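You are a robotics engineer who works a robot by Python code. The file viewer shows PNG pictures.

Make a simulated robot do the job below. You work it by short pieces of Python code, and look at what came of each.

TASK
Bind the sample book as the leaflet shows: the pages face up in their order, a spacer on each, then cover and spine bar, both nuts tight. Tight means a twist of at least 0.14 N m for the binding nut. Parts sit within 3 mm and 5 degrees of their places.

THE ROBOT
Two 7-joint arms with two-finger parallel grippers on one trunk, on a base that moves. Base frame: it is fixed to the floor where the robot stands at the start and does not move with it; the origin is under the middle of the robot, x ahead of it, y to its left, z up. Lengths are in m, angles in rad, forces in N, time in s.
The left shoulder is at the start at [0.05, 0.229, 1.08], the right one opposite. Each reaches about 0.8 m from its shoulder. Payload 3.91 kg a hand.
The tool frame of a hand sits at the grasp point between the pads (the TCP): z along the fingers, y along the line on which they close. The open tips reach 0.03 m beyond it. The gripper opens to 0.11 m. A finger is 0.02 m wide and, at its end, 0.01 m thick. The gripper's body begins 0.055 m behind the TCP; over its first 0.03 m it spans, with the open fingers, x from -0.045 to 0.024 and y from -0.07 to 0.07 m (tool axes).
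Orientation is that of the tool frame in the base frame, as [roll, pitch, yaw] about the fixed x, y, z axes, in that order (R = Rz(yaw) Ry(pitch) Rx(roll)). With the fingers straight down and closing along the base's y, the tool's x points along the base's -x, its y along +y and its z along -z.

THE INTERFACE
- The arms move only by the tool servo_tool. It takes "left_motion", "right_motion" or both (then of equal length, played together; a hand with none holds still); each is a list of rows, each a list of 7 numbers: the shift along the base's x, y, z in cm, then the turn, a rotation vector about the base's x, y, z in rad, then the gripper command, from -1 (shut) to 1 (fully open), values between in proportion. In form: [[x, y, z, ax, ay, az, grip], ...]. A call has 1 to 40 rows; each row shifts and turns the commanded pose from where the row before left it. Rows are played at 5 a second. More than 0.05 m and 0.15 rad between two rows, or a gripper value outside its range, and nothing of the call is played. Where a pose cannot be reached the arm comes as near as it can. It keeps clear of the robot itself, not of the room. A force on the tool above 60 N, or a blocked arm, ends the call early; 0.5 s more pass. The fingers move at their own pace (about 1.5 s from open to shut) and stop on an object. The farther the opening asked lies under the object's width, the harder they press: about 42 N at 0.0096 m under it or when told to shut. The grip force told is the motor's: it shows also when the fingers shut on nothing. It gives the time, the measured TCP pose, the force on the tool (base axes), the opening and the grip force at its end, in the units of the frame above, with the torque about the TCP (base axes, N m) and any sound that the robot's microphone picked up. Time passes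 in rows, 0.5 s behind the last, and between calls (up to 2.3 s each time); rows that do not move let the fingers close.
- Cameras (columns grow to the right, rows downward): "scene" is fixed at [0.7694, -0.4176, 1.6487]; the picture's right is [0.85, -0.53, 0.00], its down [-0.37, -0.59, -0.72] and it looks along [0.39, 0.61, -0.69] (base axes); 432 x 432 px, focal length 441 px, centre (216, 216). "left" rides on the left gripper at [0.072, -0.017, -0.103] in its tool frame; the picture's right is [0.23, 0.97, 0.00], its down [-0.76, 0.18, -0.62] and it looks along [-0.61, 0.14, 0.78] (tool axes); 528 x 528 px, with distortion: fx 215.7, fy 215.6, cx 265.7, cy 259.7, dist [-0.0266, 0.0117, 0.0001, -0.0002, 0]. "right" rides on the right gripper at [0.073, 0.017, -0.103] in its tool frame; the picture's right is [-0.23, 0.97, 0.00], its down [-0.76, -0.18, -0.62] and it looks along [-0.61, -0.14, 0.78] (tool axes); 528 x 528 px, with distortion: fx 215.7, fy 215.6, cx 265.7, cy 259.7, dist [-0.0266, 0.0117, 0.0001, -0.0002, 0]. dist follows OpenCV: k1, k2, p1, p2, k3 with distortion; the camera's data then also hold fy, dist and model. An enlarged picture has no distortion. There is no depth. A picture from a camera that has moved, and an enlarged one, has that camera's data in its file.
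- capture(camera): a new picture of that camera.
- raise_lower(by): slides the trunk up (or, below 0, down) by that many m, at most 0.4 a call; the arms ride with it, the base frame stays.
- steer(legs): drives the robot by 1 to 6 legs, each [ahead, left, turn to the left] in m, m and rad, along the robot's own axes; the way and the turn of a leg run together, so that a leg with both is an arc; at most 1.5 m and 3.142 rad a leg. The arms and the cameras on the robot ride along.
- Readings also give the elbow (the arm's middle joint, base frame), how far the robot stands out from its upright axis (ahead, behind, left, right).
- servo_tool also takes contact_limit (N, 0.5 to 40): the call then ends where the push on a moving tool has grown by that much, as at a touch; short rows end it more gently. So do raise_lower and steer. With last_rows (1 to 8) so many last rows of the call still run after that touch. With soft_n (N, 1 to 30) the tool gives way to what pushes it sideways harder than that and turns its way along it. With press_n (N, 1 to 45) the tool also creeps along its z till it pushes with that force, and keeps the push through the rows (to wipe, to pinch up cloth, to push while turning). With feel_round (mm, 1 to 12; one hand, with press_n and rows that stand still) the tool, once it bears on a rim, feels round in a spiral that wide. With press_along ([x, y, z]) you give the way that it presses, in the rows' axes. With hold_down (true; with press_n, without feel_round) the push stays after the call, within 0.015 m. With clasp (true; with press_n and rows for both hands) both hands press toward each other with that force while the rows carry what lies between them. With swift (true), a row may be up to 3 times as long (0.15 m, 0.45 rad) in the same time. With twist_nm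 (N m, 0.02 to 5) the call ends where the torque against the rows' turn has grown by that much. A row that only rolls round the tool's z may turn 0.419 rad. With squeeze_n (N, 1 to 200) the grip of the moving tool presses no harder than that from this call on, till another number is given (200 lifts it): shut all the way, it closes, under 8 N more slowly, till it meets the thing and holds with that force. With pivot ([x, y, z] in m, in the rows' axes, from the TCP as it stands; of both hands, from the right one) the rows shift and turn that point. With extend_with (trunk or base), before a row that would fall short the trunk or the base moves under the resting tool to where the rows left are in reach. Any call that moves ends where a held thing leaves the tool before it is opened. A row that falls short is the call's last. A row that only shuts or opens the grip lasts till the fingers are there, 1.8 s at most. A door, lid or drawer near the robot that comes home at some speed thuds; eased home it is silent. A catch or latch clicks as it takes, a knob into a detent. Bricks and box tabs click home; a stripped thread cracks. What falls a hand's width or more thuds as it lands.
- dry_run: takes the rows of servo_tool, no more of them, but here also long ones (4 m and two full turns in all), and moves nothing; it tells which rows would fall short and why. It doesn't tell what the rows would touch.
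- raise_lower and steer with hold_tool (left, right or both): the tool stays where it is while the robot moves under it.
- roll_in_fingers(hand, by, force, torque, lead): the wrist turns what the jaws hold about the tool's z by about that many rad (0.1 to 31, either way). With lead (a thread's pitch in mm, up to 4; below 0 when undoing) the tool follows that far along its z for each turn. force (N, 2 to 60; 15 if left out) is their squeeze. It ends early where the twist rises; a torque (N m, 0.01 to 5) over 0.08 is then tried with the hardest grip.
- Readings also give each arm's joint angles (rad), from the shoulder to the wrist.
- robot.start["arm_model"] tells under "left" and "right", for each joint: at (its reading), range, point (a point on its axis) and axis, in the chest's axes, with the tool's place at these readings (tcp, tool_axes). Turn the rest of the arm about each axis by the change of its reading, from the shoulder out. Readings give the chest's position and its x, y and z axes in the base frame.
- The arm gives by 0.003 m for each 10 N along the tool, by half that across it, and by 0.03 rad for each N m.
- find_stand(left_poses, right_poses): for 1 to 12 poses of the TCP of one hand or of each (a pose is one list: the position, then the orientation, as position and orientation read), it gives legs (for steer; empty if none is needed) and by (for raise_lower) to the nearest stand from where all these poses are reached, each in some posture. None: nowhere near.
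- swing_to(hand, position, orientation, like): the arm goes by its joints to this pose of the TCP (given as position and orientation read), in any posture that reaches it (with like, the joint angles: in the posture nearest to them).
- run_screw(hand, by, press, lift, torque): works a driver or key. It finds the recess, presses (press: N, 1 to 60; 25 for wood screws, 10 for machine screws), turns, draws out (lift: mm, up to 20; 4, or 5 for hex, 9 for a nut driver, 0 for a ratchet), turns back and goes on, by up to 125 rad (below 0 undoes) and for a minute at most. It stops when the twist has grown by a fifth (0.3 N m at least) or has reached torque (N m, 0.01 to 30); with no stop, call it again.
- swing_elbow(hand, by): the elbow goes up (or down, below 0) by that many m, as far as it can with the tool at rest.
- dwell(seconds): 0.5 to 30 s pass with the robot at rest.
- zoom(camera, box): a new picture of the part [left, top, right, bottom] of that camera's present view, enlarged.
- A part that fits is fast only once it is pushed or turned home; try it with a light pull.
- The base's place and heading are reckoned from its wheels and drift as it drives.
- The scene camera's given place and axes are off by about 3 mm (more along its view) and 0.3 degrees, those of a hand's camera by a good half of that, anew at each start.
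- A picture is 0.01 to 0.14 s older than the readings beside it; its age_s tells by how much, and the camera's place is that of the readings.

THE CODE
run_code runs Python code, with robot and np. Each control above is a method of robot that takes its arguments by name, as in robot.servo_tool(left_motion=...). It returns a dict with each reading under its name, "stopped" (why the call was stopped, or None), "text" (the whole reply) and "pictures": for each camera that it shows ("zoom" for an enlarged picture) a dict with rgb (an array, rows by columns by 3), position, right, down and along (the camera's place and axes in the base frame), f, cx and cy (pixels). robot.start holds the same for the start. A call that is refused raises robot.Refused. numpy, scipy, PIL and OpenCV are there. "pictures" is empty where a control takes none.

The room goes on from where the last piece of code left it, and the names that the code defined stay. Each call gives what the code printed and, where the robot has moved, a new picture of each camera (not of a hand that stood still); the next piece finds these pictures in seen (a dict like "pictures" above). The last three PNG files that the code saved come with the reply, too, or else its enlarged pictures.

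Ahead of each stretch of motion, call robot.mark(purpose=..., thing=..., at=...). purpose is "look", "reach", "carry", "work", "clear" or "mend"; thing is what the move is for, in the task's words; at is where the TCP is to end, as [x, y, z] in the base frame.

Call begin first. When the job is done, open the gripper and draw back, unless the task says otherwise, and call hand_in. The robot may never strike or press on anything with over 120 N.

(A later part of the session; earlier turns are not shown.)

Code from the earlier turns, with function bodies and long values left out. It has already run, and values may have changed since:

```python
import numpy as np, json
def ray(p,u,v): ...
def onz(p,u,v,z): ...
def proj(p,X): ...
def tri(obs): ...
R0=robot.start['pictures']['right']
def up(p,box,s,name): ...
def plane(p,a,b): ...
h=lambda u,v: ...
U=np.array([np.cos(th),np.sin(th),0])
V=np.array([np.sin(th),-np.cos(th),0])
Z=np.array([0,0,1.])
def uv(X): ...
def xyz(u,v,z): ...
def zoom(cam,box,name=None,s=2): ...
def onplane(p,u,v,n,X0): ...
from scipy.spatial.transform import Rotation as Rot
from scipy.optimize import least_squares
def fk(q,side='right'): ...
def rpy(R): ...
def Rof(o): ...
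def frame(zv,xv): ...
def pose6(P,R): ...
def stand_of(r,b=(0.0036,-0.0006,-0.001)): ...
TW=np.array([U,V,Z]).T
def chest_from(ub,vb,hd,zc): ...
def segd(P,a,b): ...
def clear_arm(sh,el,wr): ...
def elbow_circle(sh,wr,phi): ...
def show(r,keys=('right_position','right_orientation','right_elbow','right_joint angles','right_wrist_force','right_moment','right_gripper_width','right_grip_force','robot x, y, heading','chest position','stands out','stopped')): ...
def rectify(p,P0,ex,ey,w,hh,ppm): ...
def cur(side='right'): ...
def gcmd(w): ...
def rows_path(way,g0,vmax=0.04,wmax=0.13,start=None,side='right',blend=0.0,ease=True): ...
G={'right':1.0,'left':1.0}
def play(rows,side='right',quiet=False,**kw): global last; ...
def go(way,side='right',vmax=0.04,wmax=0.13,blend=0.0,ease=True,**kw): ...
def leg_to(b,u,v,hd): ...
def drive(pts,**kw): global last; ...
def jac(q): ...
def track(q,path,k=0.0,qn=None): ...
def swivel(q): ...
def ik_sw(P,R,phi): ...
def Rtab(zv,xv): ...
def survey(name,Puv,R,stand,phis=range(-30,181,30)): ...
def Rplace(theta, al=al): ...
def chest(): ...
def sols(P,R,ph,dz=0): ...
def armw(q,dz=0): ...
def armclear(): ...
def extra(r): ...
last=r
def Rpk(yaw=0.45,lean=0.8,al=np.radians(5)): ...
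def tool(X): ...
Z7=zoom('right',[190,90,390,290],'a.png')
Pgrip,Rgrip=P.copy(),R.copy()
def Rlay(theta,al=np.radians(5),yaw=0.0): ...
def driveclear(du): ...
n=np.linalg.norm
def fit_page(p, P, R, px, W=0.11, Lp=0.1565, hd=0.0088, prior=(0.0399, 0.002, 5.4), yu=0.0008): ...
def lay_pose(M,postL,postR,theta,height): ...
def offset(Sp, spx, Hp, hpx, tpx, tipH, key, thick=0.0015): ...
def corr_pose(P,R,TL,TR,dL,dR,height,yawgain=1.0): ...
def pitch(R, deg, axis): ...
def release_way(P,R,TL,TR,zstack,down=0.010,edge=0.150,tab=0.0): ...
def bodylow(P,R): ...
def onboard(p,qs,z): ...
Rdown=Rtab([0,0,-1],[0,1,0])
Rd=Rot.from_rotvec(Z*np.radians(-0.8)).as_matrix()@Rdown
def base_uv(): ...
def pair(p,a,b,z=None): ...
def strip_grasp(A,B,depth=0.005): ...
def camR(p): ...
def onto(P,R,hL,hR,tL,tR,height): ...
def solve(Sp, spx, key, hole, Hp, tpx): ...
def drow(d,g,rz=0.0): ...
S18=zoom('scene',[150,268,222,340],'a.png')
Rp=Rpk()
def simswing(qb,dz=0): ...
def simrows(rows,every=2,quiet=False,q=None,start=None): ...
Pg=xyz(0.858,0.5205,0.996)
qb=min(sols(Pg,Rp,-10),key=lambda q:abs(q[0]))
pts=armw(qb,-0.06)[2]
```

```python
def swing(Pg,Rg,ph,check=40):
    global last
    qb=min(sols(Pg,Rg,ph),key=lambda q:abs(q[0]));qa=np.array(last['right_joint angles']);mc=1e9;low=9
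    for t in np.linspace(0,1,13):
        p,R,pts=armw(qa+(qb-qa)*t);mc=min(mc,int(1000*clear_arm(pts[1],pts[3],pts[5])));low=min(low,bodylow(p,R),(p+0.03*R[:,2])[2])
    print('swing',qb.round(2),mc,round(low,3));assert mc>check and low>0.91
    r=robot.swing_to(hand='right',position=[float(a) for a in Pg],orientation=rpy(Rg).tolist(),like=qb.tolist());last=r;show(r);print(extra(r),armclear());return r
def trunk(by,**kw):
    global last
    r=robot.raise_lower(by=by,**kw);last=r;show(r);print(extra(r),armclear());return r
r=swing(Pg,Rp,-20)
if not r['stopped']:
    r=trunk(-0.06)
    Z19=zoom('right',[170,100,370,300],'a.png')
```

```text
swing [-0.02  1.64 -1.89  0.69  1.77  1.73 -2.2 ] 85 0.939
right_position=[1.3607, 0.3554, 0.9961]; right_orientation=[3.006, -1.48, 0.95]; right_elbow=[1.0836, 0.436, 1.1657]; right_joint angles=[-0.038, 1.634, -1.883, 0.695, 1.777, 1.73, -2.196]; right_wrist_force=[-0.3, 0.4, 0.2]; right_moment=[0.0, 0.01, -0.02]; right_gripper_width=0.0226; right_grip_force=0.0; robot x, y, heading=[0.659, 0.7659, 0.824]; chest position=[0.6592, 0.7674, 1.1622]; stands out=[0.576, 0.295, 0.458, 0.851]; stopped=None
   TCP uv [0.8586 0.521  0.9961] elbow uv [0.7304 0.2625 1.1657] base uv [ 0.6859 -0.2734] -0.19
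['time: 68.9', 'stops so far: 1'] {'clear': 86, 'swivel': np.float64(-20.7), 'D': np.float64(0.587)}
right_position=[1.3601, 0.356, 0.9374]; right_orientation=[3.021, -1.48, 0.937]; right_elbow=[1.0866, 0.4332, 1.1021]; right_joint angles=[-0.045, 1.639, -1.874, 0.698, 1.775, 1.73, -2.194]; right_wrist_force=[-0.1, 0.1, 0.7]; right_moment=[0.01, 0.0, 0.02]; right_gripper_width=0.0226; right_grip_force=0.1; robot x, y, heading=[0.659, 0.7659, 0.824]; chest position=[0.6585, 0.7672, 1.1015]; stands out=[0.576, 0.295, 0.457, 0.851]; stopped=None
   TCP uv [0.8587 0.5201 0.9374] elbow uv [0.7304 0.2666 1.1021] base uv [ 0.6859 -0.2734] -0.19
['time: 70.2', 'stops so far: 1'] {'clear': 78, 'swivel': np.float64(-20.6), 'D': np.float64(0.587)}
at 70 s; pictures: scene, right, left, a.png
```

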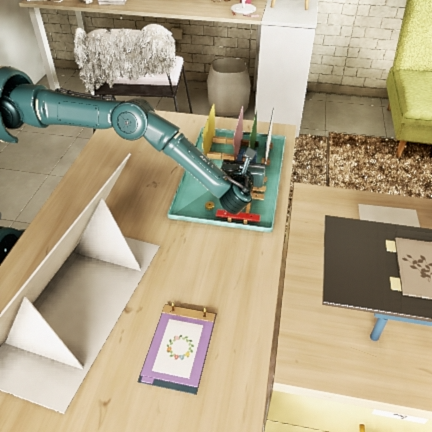

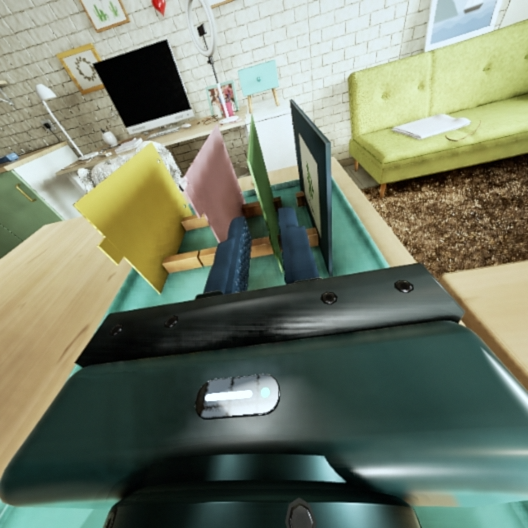

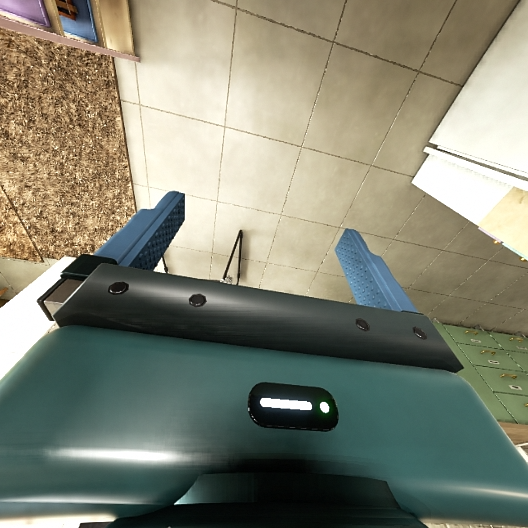

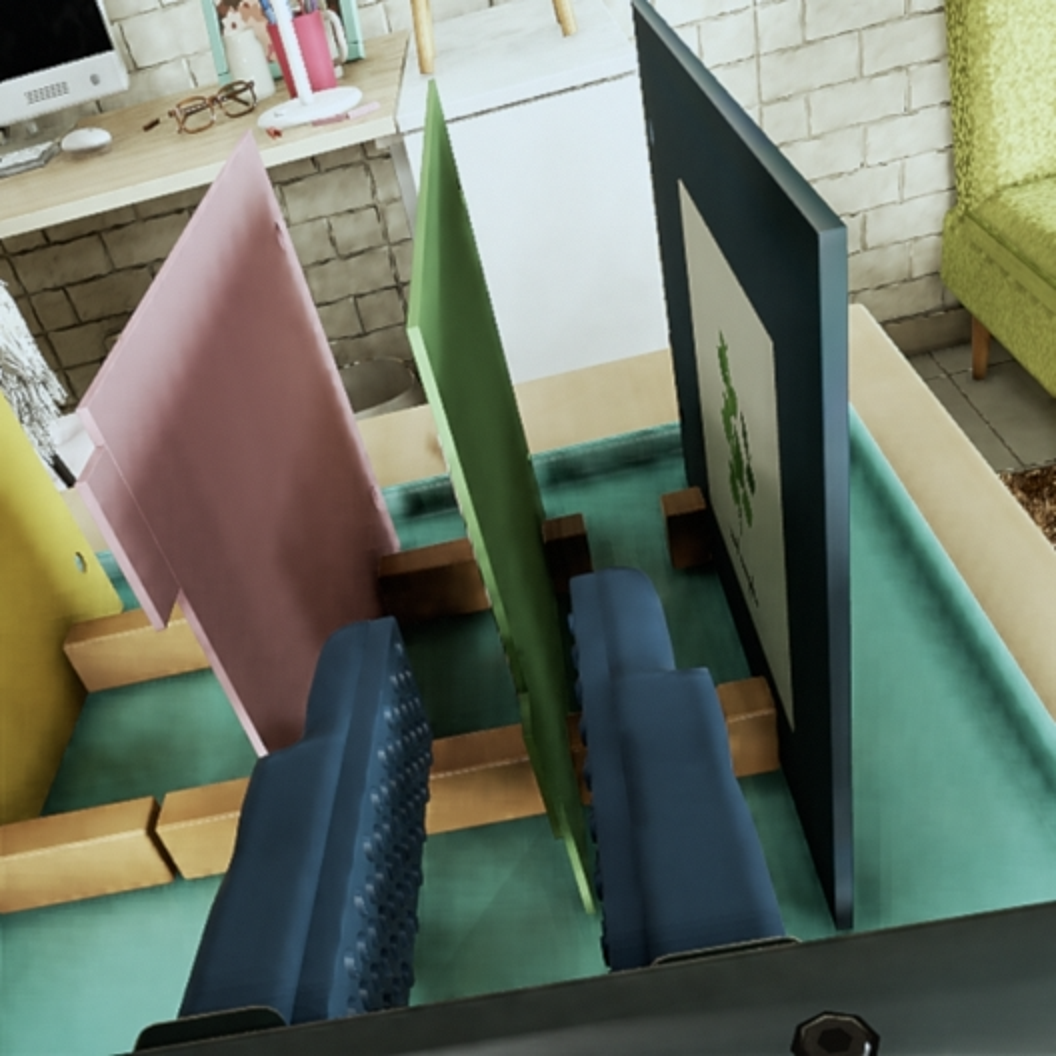

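```python
MR=(Rot.from_matrix([Rof(robot.start['right_orientation']).T@camR(R0),Rgrip.T@camR(Z7),cur()[1].T@camR(Z19)]).mean()).as_matrix()
MP=np.array([0.0722,0.0177,-0.103])
def toolcam():
    p=seen['right'] if 'right' in seen else None
    p=robot.capture(camera='right')['pictures']['right'];Rt=camR(p)@MR.T
    return p['position']-Rt@MP,Rot.from_matrix(Rt).as_matrix()
def rack_fit(p,nt,nb,ft,W=0.110,Lp=0.16):
    def model(a):
        y,l=a[3],a[4];A=TW@np.array([np.cos(y),np.sin(y),0]);N=TW@np.array([-np.sin(y),np.cos(y),0]);upv=Z*np.cos(l)-N*np.sin(l);T=a[:3]
        return T,T-W*upv,T+Lp*A,A,upv
    def res(a): return np.ravel([proj(p,X)-h(*q) for X,q in zip(model(a)[:3],(nt,nb,ft))])
    s=least_squares(res,np.r_[onz(p,*h(*nt),0.972),0,0],x_scale=1e-3);T,B,F,A,upv=model(s.x)
    print('corner',uv(T),'yaw,lean',np.degrees(s.x[3:]).round(2),'res',s.fun.round(1));return T,A,upv,np.degrees(s.x[3:])
P,R=toolcam();print((P-cur()[0]).round(4))
T,A,upv,ang=rack_fit(Z19,(413,329),(591,909),(431,81))
for q in[(392,617),(570,578)]: print('tip',tool(onplane(Z19,*h(*q),R[:,2],P+0.029*R[:,2])))
print(tool(T),tool(T-0.038*upv))
rack_fit(Z19,(831,230),(843,926),(640,-2),W=0.114,Lp=0.176)
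```

```text
[ 0.0001 -0.0004 -0.0008]
corner [0.9086 0.5187 0.9709] yaw,lean [-0.11  2.27] res [-0.  -0.   0.   0.   0.   0.1]
tip [ 0.0097 -0.012   0.029 ]
tip [0.0098 0.0115 0.029 ]
[ 0.0387 -0.002   0.0468] [ 0.0009 -0.0009  0.0502]
corner [0.8939 0.5668 0.9753] yaw,lean [ 0.16 -0.  ] res [-0.  -0.1  0.   0.1  0.   0.2]
at 70 s; pictures: none, as the robot has not moved
```

```python
def pinch_pose(T,A,upv,ang,lean=1.5,down=0.0385,sw=0.00075,al=np.radians(5)):
    Rp=Rpk(yaw=ang[0],lean=lean,al=al)
    return T-down*upv-0.0055*A+V*(np.radians(ang[1]-lean)*0.065-sw),Rp
def rel(way,P,R,**kw): return rows_path(way,G['right'],start=(P,R),**kw)
Pq,Rq=pinch_pose(T,A,upv,ang);print(uv(Pq),tool(Pq))
robot.mark(purpose='reach',thing='green page',at=Pq.tolist())
rows=rel([(Pq,Rq,gcmd(0.014))],P,R,vmax=0.013)+[[0,0,0,0,0,0,-1.0]];print(simrows(rows,quiet=True))
r=play(rows);print(armclear())
Z20=zoom('right',[190,90,390,290],'a.png')
```

```text
[0.9031 0.5204 0.9324] [-0.0001 -0.0007  0.0448]
{'rows': 6, 'minclear': 79, 'swivel': -5, 'maxD': np.float64(0.586), 'q': array([ 0.03,  1.66, -1.7 ,  0.71,  1.56,  1.59, -2.22])}
right_position=[1.3905, 0.3885, 0.9331]; right_orientation=[2.833, -1.481, 1.143]; right_elbow=[1.0861, 0.4361, 1.1042]; right_joint angles=[0.03, 1.641, -1.705, 0.679, 1.576, 1.595, -2.208]; right_wrist_force=[-0.9, 0.8, -0.6]; right_moment=[0.03, -0.01, 0.06]; right_gripper_width=0.0022; right_grip_force=41.9; robot x, y, heading=[0.659, 0.7659, 0.824]; chest position=[0.6585, 0.7673, 1.1014]; stands out=[0.576, 0.295, 0.457, 0.853]; stopped=None
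   TCP uv [0.9032 0.5205 0.9331] elbow uv [0.7322 0.2642 1.1042] base uv [ 0.6859 -0.2734] -0.19
   >> ["right joints allow a turn about the tool's z of: [5.236, -0.698]", 'stops so far: 1']
{'clear': 81, 'swivel': np.float64(-6.1), 'D': np.float64(0.588)}
at 72 s; pictures: scene, right, a.png
```

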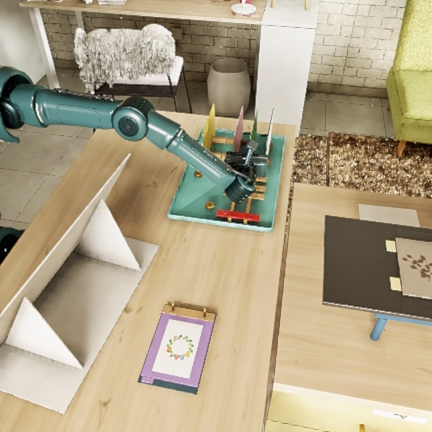

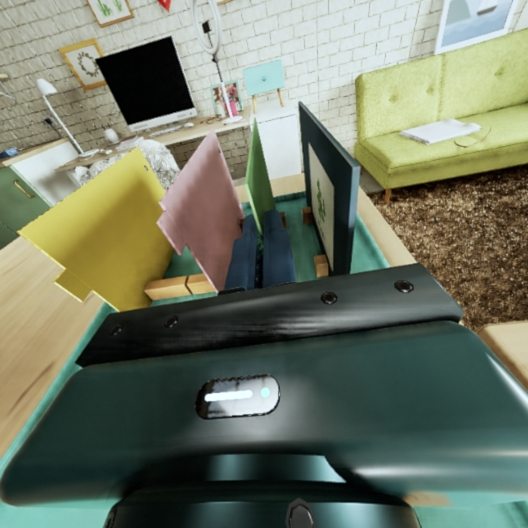

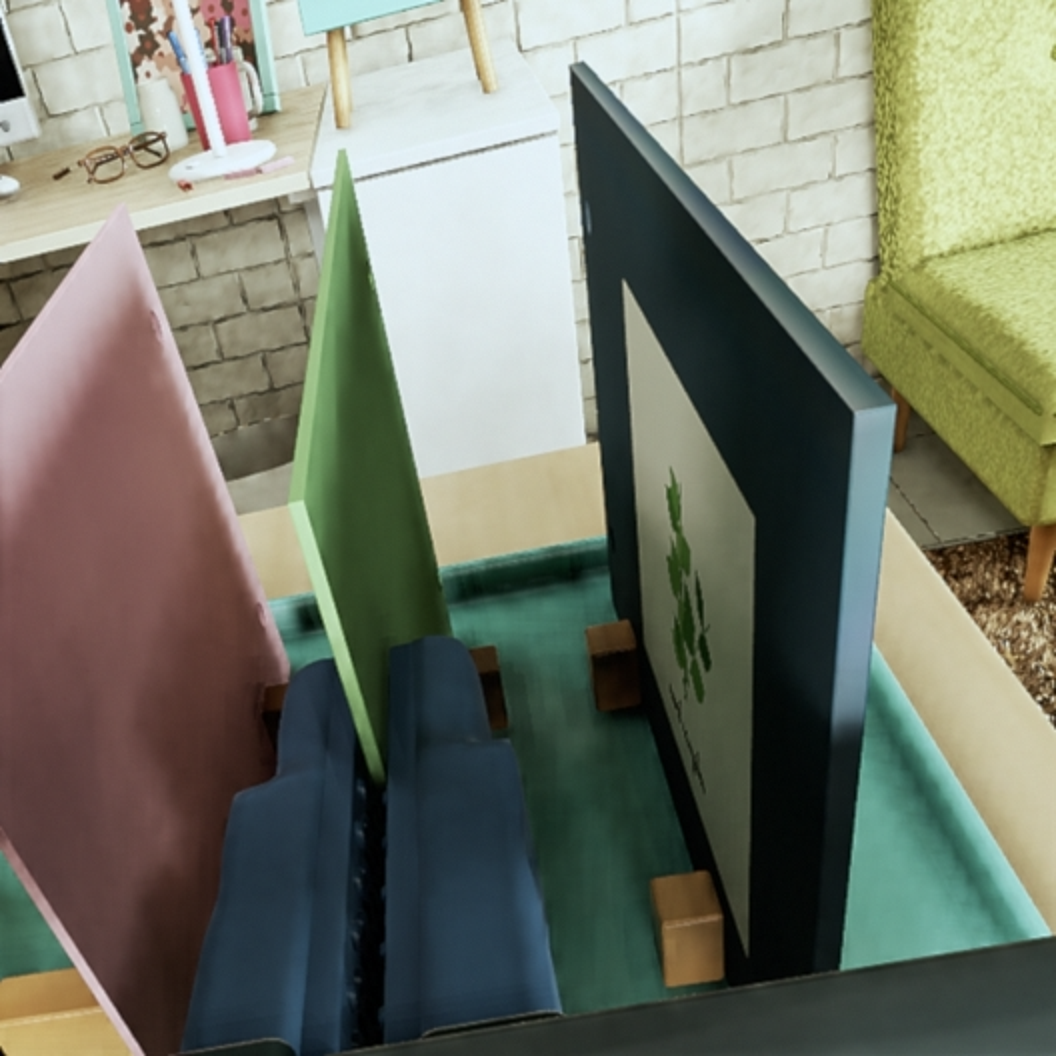

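```python
def carry_page(name,ub=-0.012,vb=-0.283,tab=None):
    P,R=cur();du=ub-base_uv()[0];dv=vb-base_uv()[1]
    Rc=Rlay(14,yaw=np.radians(-1.2));Pc=xyz(0.24-du*0.98,0.478-dv,1.10)
    z1=1.078
    way=[(np.r_[P[:2],z1],R,-1),(Pc,Rc,-1)]
    rows=rows_path(way,-1,blend=0.8)
    if P[2]<0.95: rows=rows_path([(P+0.025*Z,R,-1)],-1,vmax=0.012,ease=False)+rows_path(way,-1,start=(P+0.025*Z,R),blend=0.8)
    s=simrows(rows,quiet=True);print(s);assert s['minclear']>40
    r=play(rows);print(armclear(),driveclear(du));assert not r['stopped'] and driveclear(du)>40
    r=drive([(ub,vb,0.0)]);print(armclear());return r
robot.mark(purpose='carry',thing='green page',at=xyz(0.245,0.473,0.92).tolist())
r=trunk(0.06)
r=carry_page('green')
Z21=zoom('right',[355,50,475,170],'a.png');Z21b=zoom('right',[200,110,310,220],'b.png');S21=zoom('scene',[122,232,222,332],'c.png')
```

```text
right_position=[1.3909, 0.3879, 0.9899]; right_orientation=[2.828, -1.478, 1.146]; right_elbow=[1.0864, 0.4342, 1.1609]; right_joint angles=[0.033, 1.637, -1.712, 0.677, 1.58, 1.595, -2.211]; right_wrist_force=[1.3, 0.2, -0.6]; right_moment=[-0.02, 0.01, 0.03]; right_gripper_width=0.0022; right_grip_force=41.7; robot x, y, heading=[0.659, 0.7659, 0.824]; chest position=[0.6594, 0.7672, 1.1616]; stands out=[0.577, 0.295, 0.458, 0.853]; stopped=None
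   TCP uv [0.903  0.5212 0.9899] elbow uv [0.731  0.2657 1.1609] base uv [ 0.6859 -0.2734] -0.19
['time: 73.5', 'stops so far: 1'] {'clear': 92, 'swivel': np.float64(-6.4), 'D': np.float64(0.589)}
{'rows': 16, 'minclear': 98, 'swivel': -5, 'maxD': np.float64(0.583), 'q': array([-0.11,  2.07, -1.54,  1.07,  1.41,  1.54, -0.56])}
right_position=[1.3796, 0.4257, 1.1025]; right_orientation=[-1.819, 0.02, -0.682]; right_elbow=[1.0791, 0.4704, 1.2918]; right_joint angles=[-0.108, 2.073, -1.55, 1.068, 1.408, 1.534, -0.553]; right_wrist_force=[0.1, 0.4, -0.5]; right_moment=[-0.02, 0.01, 0.01]; right_gripper_width=0.0022; right_grip_force=42.0; robot x, y, heading=[0.659, 0.7659, 0.824]; chest position=[0.6592, 0.7672, 1.1616]; stands out=[0.576, 0.295, 0.458, 0.87]; stopped=None
   TCP uv [0.9232 0.4873 1.1025] elbow uv [0.7527 0.2359 1.2918] base uv [ 0.6859 -0.2734] -0.19
   >> ["right joints allow a turn about the tool's z of: [3.491, -2.443]", 'stops so far: 1']
{'clear': 154, 'swivel': np.float64(-5.1), 'D': np.float64(0.545)} 71
right_position=[0.905, -0.0811, 1.1021]; right_orientation=[-1.819, 0.019, -0.677]; right_elbow=[0.6003, -0.0378, 1.2918]; right_joint angles=[-0.108, 2.072, -1.55, 1.068, 1.408, 1.534, -0.553]; right_wrist_force=[-0.1, -0.4, -0.1]; right_moment=[-0.02, 0.01, 0.01]; right_gripper_width=0.0022; right_grip_force=41.8; robot x, y, heading=[0.1826, 0.2552, 0.833]; chest position=[0.1823, 0.2565, 1.1626]; stands out=[0.577, 0.295, 0.458, 0.87]; stopped=None
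   TCP uv [0.2289 0.481  1.1021] elbow uv [0.0545 0.2274 1.2918] base uv [-0.0125 -0.2784] 0.33
[[-0.698, 0.008, 0.003]] 81.2 ['stops so far: 1']
{'clear': 133, 'swivel': np.float64(-5.1), 'D': np.float64(0.545)}
at 81 s; pictures: scene, right, left, a.png, b.png, c.png
```

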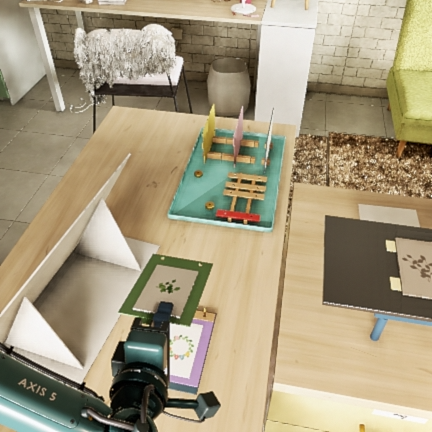

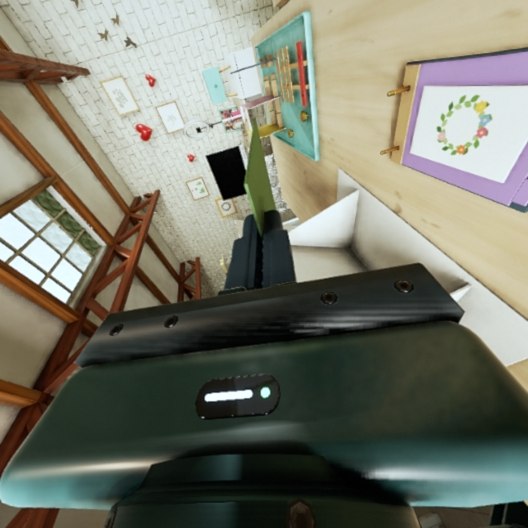

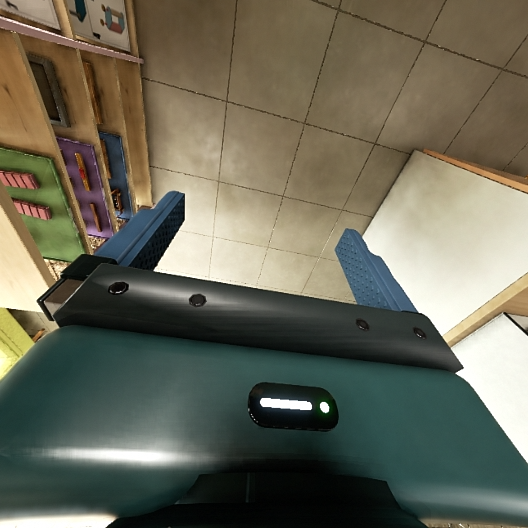

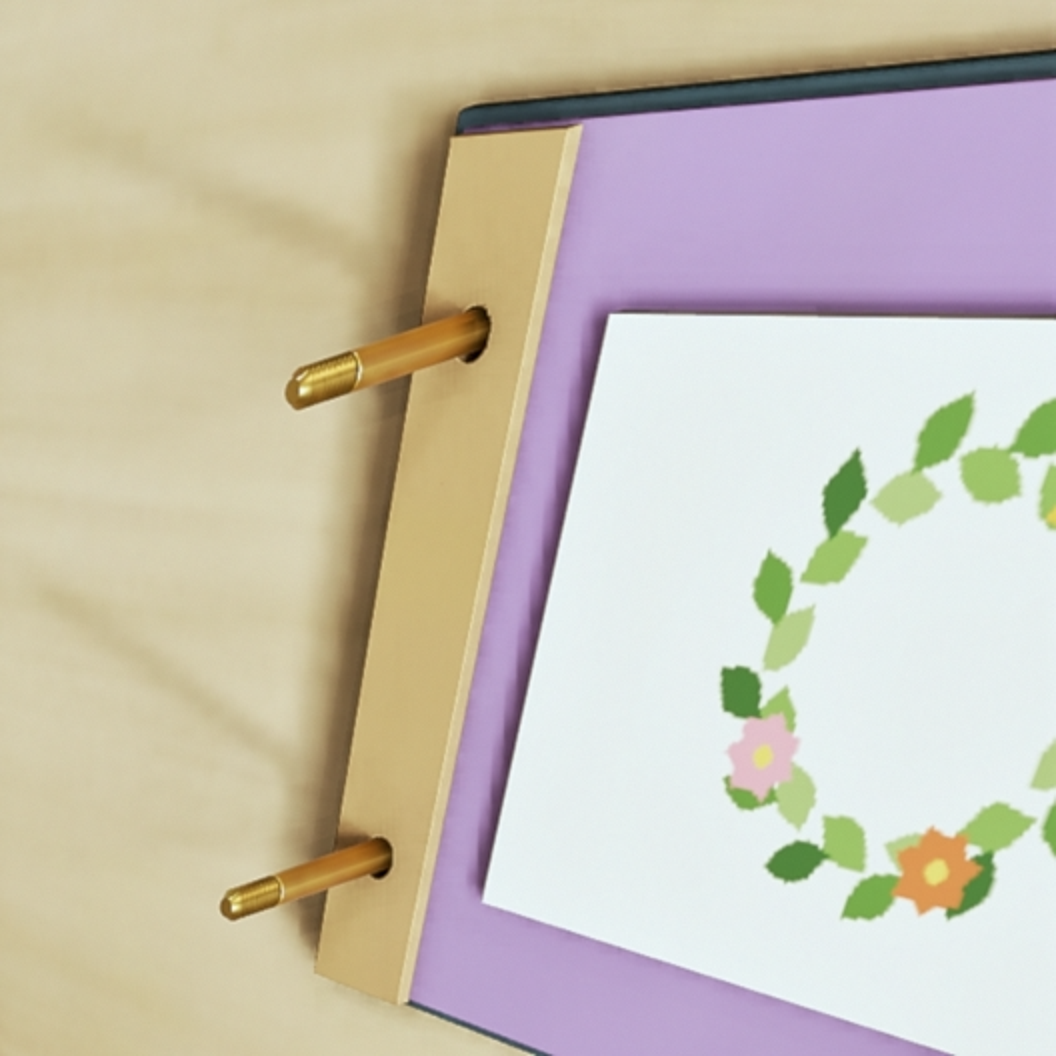

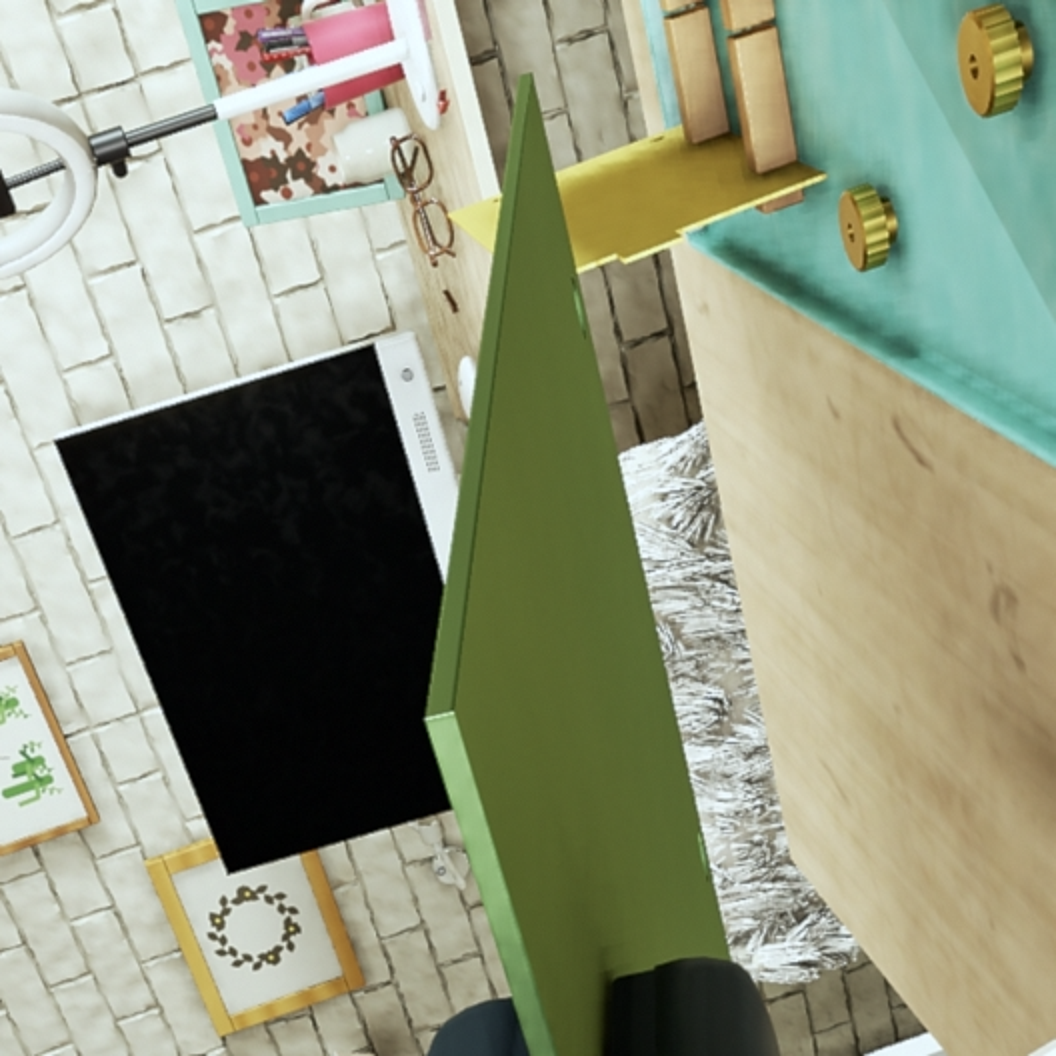

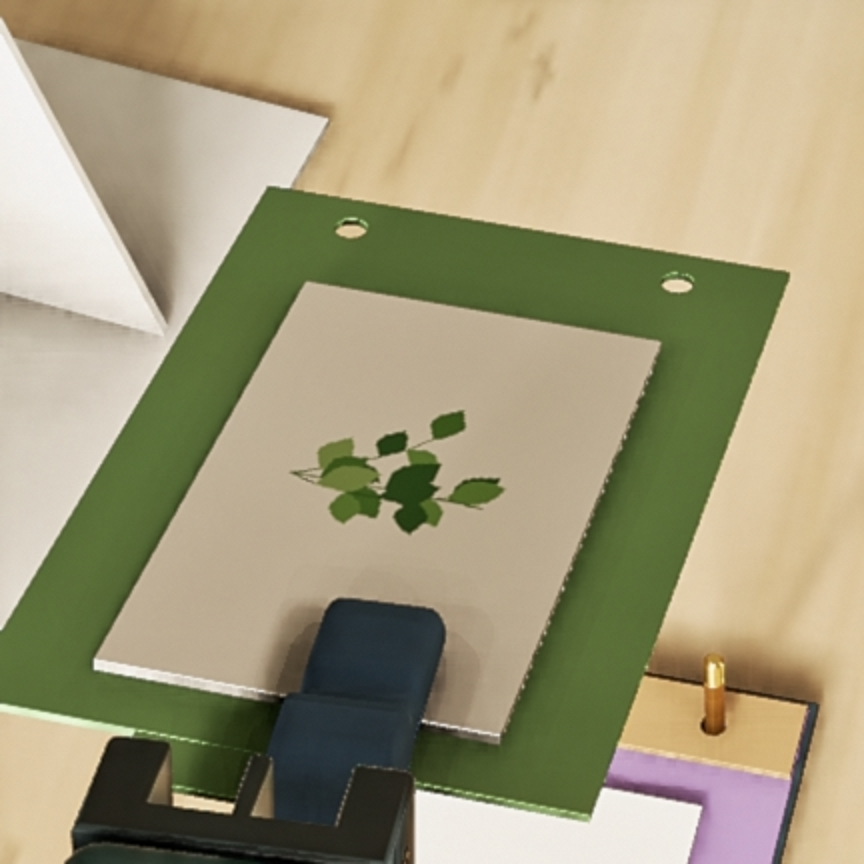

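```python
P,R=toolcam()
TS={'L':onz(S18,*h(271,410),0.8905),'R':onz(S18,*h(655,481),0.8905)};print(uv(TS['L']),uv(TS['R']))
M=fit_page(Z21b,P,R,[(454,711),(532,75),(578,306),(704,855)],Lp=0.16,hd=0.009,prior=(0.038,0.003,5.0),yu=0.0012);print(M[2:].round(4))
tL,tR=pair(Z21,(228,906),(294,391));tL,tR=pair(Z21,(228,906),(294,391),z=0.893)
Ph,Rh=lay_pose(M,tL,tR,14,0.008)
rows=rel([(Ph,Rh,-1)],P,R,vmax=0.03);print(simrows(rows,quiet=True))
r=play(rows);print(armclear())
S22=zoom('scene',[152,268,224,340],'a.png');Z22=zoom('right',[225,105,335,215],'b.png')
```

```text
[0.398  0.4255 0.8905] [0.3956 0.4933 0.8905]
fit [0.0392 0.001  0.0837 0.0008 0.0088 0.0024] res [ 0.  -0.  -0.3 -0.2  0.5  0.9 -0.3 -0.8  0.8 -1.4 -0.4 -0.4  0.4  0.1]
[[ 0.031   0.0022  0.1532]
 [-0.0369  0.0023  0.1589]]
L [0.407  0.4316 0.8917] R [0.4062 0.4997 0.8917] yaw -0.71 len 0.0681
L [0.4054 0.4324 0.893 ] R [0.4046 0.5001 0.893 ] yaw -0.71 len 0.0677
{'rows': 7, 'minclear': 55, 'swivel': 5, 'maxD': np.float64(0.574), 'q': array([-0.14,  1.66, -1.34,  0.83,  1.3 ,  1.39, -0.7 ])}
right_position=[0.919, -0.0634, 0.9385]; right_orientation=[-1.808, 0.021, -0.675]; right_elbow=[0.6161, -0.0684, 1.1687]; right_joint angles=[-0.086, 1.66, -1.377, 0.826, 1.276, 1.381, -0.689]; right_wrist_force=[-0.6, -0.3, -0.6]; right_moment=[-0.03, 0.03, 0.0]; right_gripper_width=0.0022; right_grip_force=41.8; robot x, y, heading=[0.1823, 0.2549, 0.833]; chest position=[0.18, 0.2553, 1.1622]; stands out=[0.576, 0.295, 0.458, 0.87]; stopped=None
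   TCP uv [0.2514 0.4793 0.9385] elbow uv [0.0427 0.2598 1.1687] base uv [-0.013  -0.2784] 0.33
   >> ["right joints allow a turn about the tool's z of: [3.665, -2.269]", 'stops so far: 1']
{'clear': 58, 'swivel': np.float64(6.5), 'D': np.float64(0.575)}
at 83 s; pictures: scene, right, a.png, b.png
```

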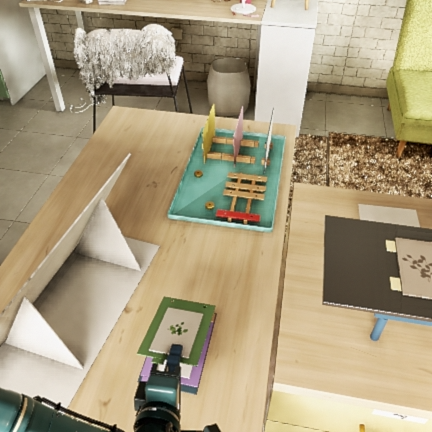

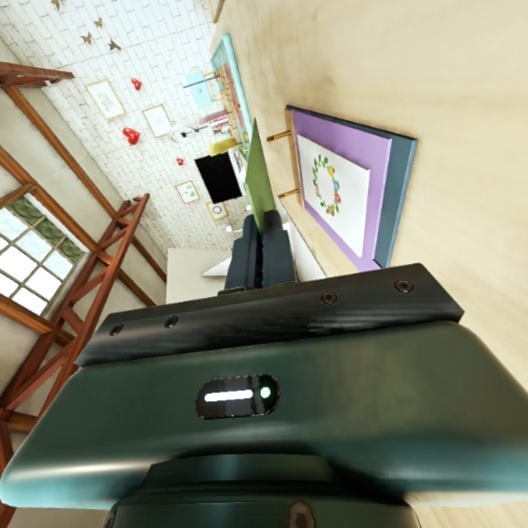

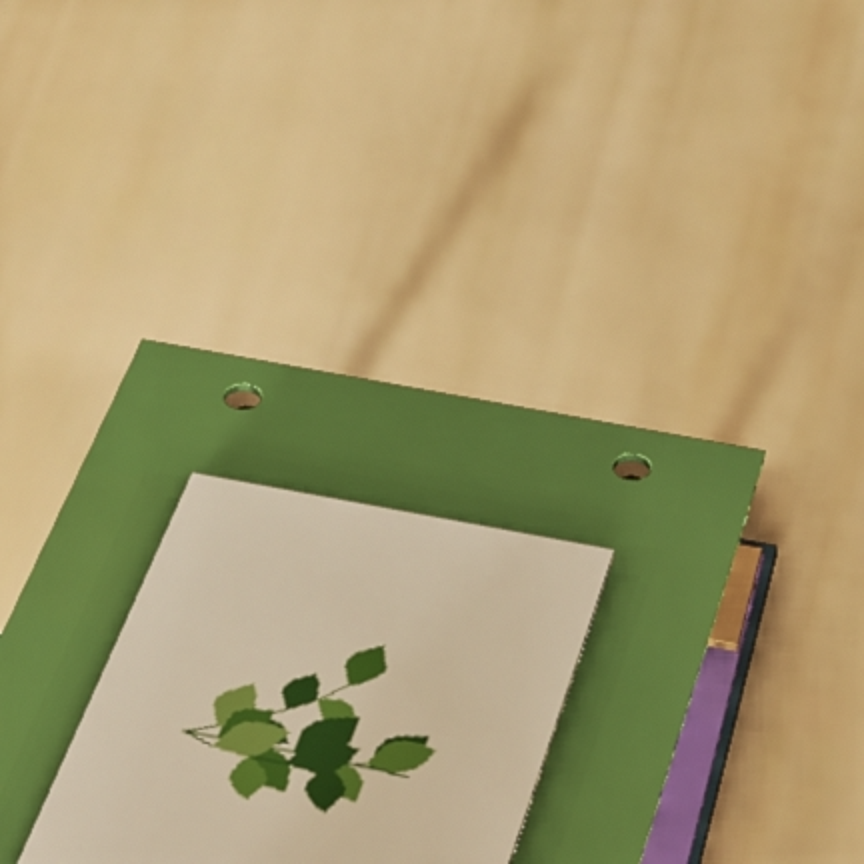

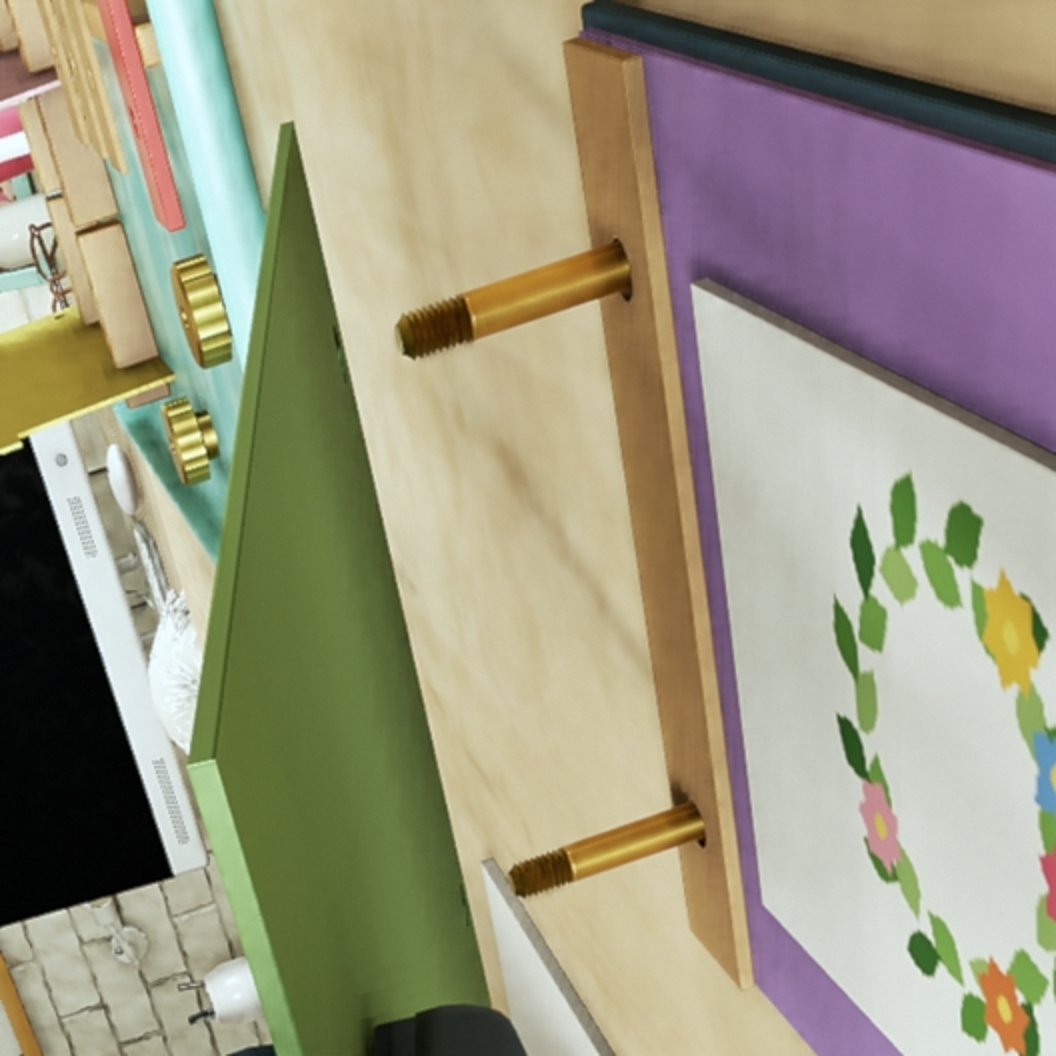

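```python
P,R=toolcam()
tR_,e1=tri([(Z21,*h(294,391)),(Z22,*h(398,338))]);tL_,e2=tri([(Z21,*h(228,906)),(Z22,*h(511,881))]);print(uv(tL_),uv(tR_),e1,e2)
dL,TL=offset(S22,(243,395),Z22,(465,903),(511,881),tL_,'L');dR,TR=offset(S22,(631,466),Z22,(340,354),(398,338),tR_,'R')
print('holes in tool',tool(TL+dL),tool(TR+dR))
```

```text
[0.4035 0.4333 0.8945] [0.4028 0.5006 0.8945] [array([ 0.1, -0.5]), array([0.2, 0.3])] [array([ 0.1, -0.1]), array([ 0. , -0.1])]
L hole-tip (u,v,z) mm [-3.08  0.71  7.32] res [-0.01  0.   -0.   -0.01]
R hole-tip (u,v,z) mm [-2.95  0.92  7.35] res [ 0.15 -0.01  0.04  0.11]
holes in tool [-0.036   0.0025  0.1559] [0.0314 0.0024 0.1505]
at 83 s; pictures: none, as the robot has not moved
```

```python
P1,R1=corr_pose(P,R,TL,TR,dL,dR,0.003,0.5)
rows=rel([(P1,R1,-1)],P,R,vmax=0.003,ease=False)+[[0,0,-0.3,0,0,0,-1]]*3
r=play(rows,contact_limit=4);print(armclear())
S23=zoom('scene',[152,268,224,340],'a.png');Z23=zoom('right',[225,105,335,215],'b.png')
```

```text
yaw corr -0.06
right_position=[0.9227, -0.0601, 0.9263]; right_orientation=[-1.808, 0.021, -0.675]; right_elbow=[0.6125, -0.0688, 1.1592]; right_joint angles=[-0.079, 1.625, -1.358, 0.801, 1.253, 1.363, -0.695]; right_wrist_force=[0.8, 0.1, 0.1]; right_moment=[-0.04, 0.03, 0.03]; right_gripper_width=0.0022; right_grip_force=41.4; robot x, y, heading=[0.1824, 0.2549, 0.833]; chest position=[0.1801, 0.2553, 1.1621]; stands out=[0.576, 0.295, 0.458, 0.868]; stopped=None
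   TCP uv [0.2563 0.4798 0.9263] elbow uv [0.04   0.2574 1.1592] base uv [-0.0129 -0.2783] 0.33
   >> ["right joints allow a turn about the tool's z of: [3.665, -2.269]", 'stops so far: 1']
{'clear': 54, 'swivel': np.float64(8.1), 'D': np.float64(0.577)}
at 84 s; pictures: scene, right, a.png, b.png
```

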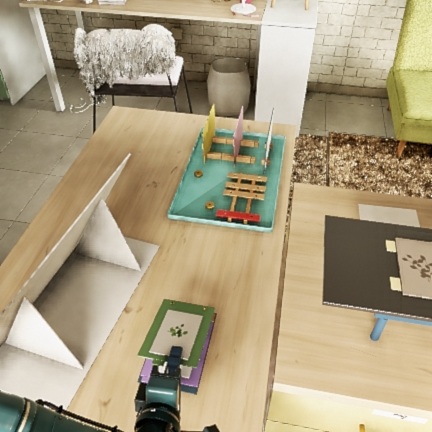

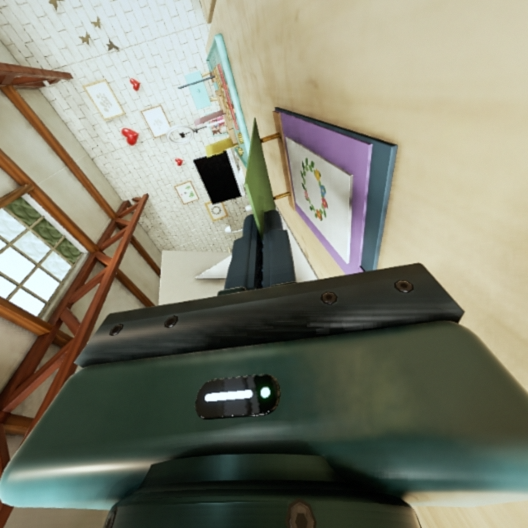

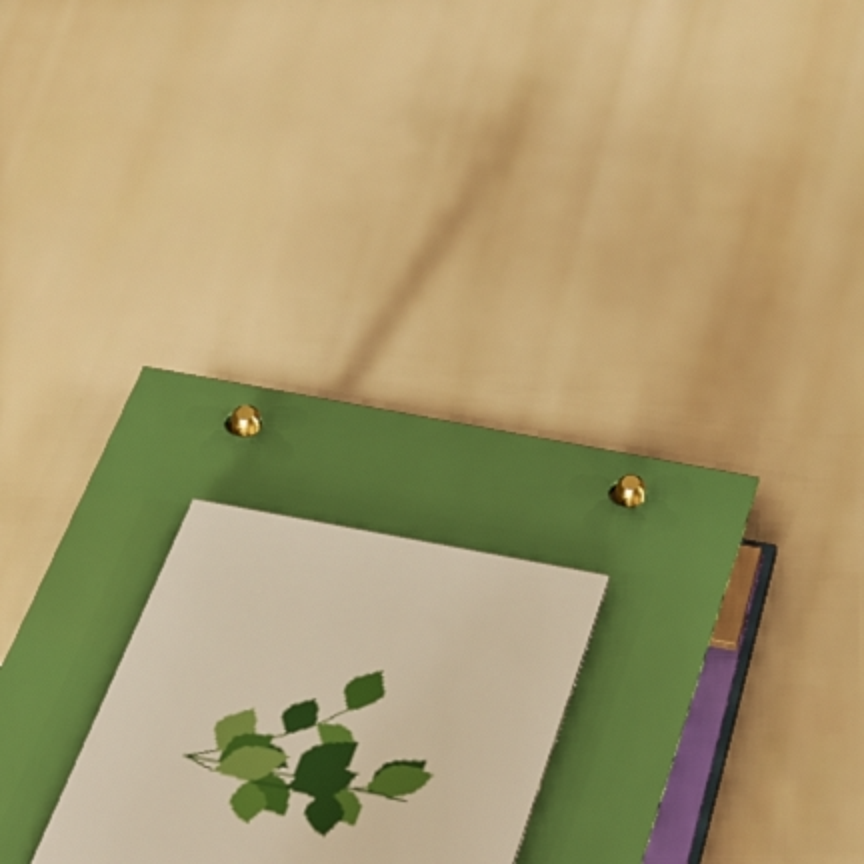

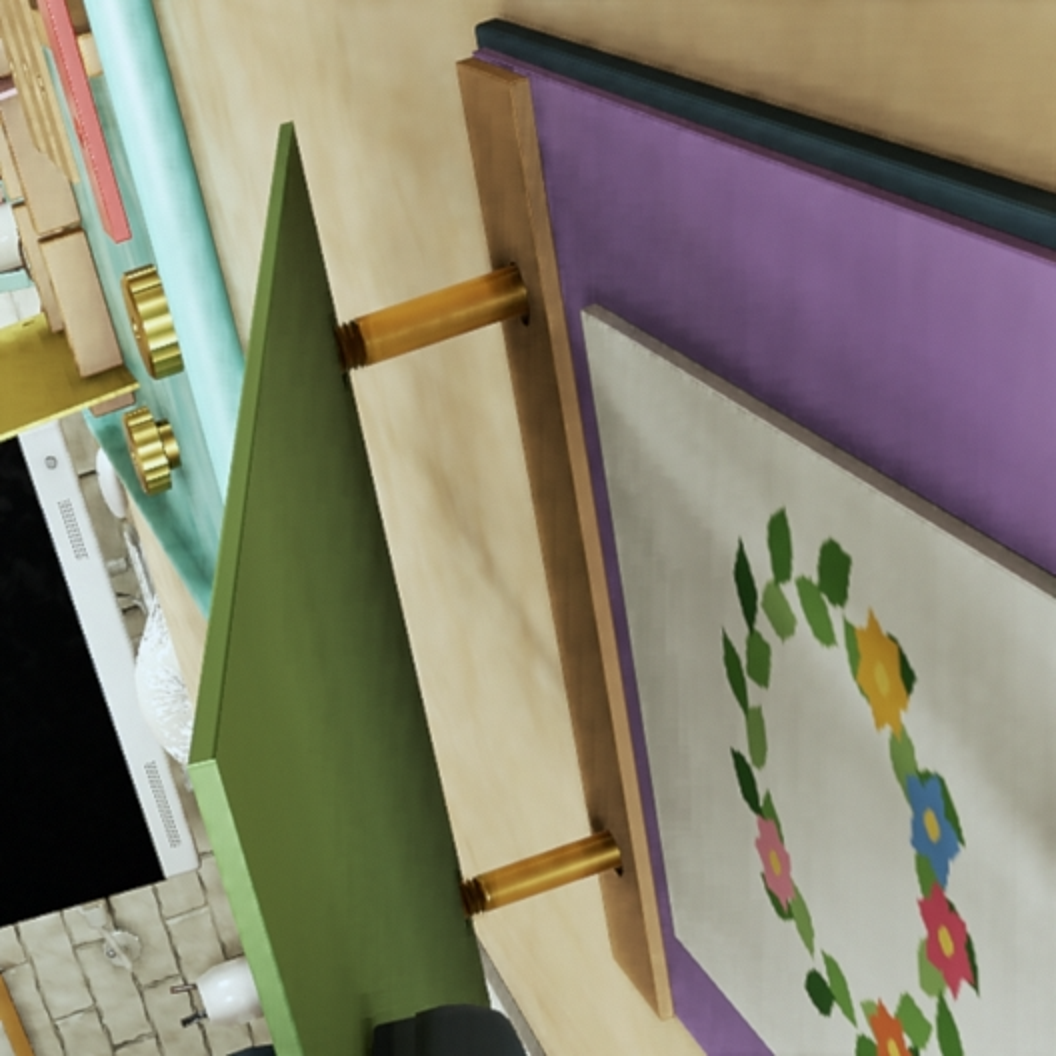

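```python
def lay_down(name,TL,TR,zstack,tab=0.0,edge=0.150,down=0.010):
    P,R=cur();w1,w2=release_way(P,R,TL,TR,zstack,down=down,edge=edge,tab=tab)
    rows1=rows_path(w1,-1,vmax=0.004,ease=False)
    rows2=[[0,0,0,0,0,0,gcmd(0.014)]]+rows_path(w2,gcmd(0.014),vmax=0.008,wmax=0.05,start=w1[0][:2],blend=0.5)
    print([(uv(w[0]).round(3).tolist(),round(float(bodylow(w[0],w[1])),4)) for w in w1+w2],simrows(rows1+rows2,quiet=True))
    r=play(rows1,contact_limit=5);assert not r['stopped']
    robot.mark(purpose='clear',thing=name,at=w2[-1][0].tolist())
    r=play(rows2);print(armclear());return r
def to_tray(name,target,ub,vb=-0.272,g=0.033,Rt=None):
    du=ub-base_uv()[0];dv=vb-base_uv()[1];P,R=cur();Rt=Rd if Rt is None else Rt
    Pc=xyz(target[0]-du,target[1]-dv,target[2])
    way=[(P+0.03*Z-0.012*U,pitch(R,8,np.cross(Z,U)),gcmd(0.025)),(Pc,Rt,gcmd(g))]
    rows=rows_path(way,G['right'],blend=0.8);s=simrows(rows,quiet=True);print(s);assert s['minclear']>30
    robot.mark(purpose='reach',thing=name,at=xyz(*target).tolist())
    r=play(rows);print(armclear(),driveclear(du));assert driveclear(du)>40 and not r['stopped']
    r=drive([(ub,vb,0.0)]);print(armclear());return r
r=lay_down('green page',TL,TR,0.8635)
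S24=zoom('scene',[120,285,240,405],'a.png')
```

```text
[([0.256, 0.48, 0.916], 0.8685), ([0.244, 0.48, 0.902], 0.8761), ([0.219, 0.479, 0.904], 0.8776)] {'rows': 15, 'minclear': 51, 'swivel': 1, 'maxD': np.float64(0.582), 'q': array([-0.13,  1.72, -1.42,  0.88,  1.1 ,  1.24, -0.62])}
right_position=[0.9223, -0.0616, 0.9152]; right_orientation=[-1.811, 0.021, -0.675]; right_elbow=[0.6133, -0.0684, 1.1416]; right_joint angles=[-0.072, 1.583, -1.347, 0.749, 1.23, 1.363, -0.682]; right_wrist_force=[0.4, 0.3, 0.5]; right_moment=[0.0, 0.01, 0.0]; right_gripper_width=0.0022; right_grip_force=42.1; robot x, y, heading=[0.1823, 0.2549, 0.833]; chest position=[0.18, 0.2553, 1.1621]; stands out=[0.576, 0.295, 0.458, 0.87]; stopped=None
   TCP uv [0.255  0.4805 0.9152] elbow uv [0.0408 0.2577 1.1416] base uv [-0.013  -0.2784] 0.33
   >> ["right joints allow a turn about the tool's z of: [3.665, -2.269]", 'stops so far: 1']
right_position=[0.8981, -0.087, 0.9037]; right_orientation=[-2.11, 0.047, -0.687]; right_elbow=[0.614, -0.0645, 1.1885]; right_joint angles=[-0.131, 1.723, -1.412, 0.89, 1.101, 1.241, -0.62]; right_wrist_force=[0.7, -0.4, 0.1]; right_moment=[-0.03, -0.01, 0.01]; right_gripper_width=0.0196; right_grip_force=0.1; robot x, y, heading=[0.1824, 0.2549, 0.833]; chest position=[0.1799, 0.2554, 1.1621]; stands out=[0.576, 0.295, 0.458, 0.868]; stopped=None
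   TCP uv [0.2199 0.4799 0.9037] elbow uv [0.0441 0.2556 1.1885] base uv [-0.0129 -0.2783] 0.33
   >> ["right joints allow a turn about the tool's z of: [3.665, -2.269]", 'stops so far: 1']
{'clear': 64, 'swivel': np.float64(1.6), 'D': np.float64(0.568)}
at 88 s; pictures: scene, right, a.png
```

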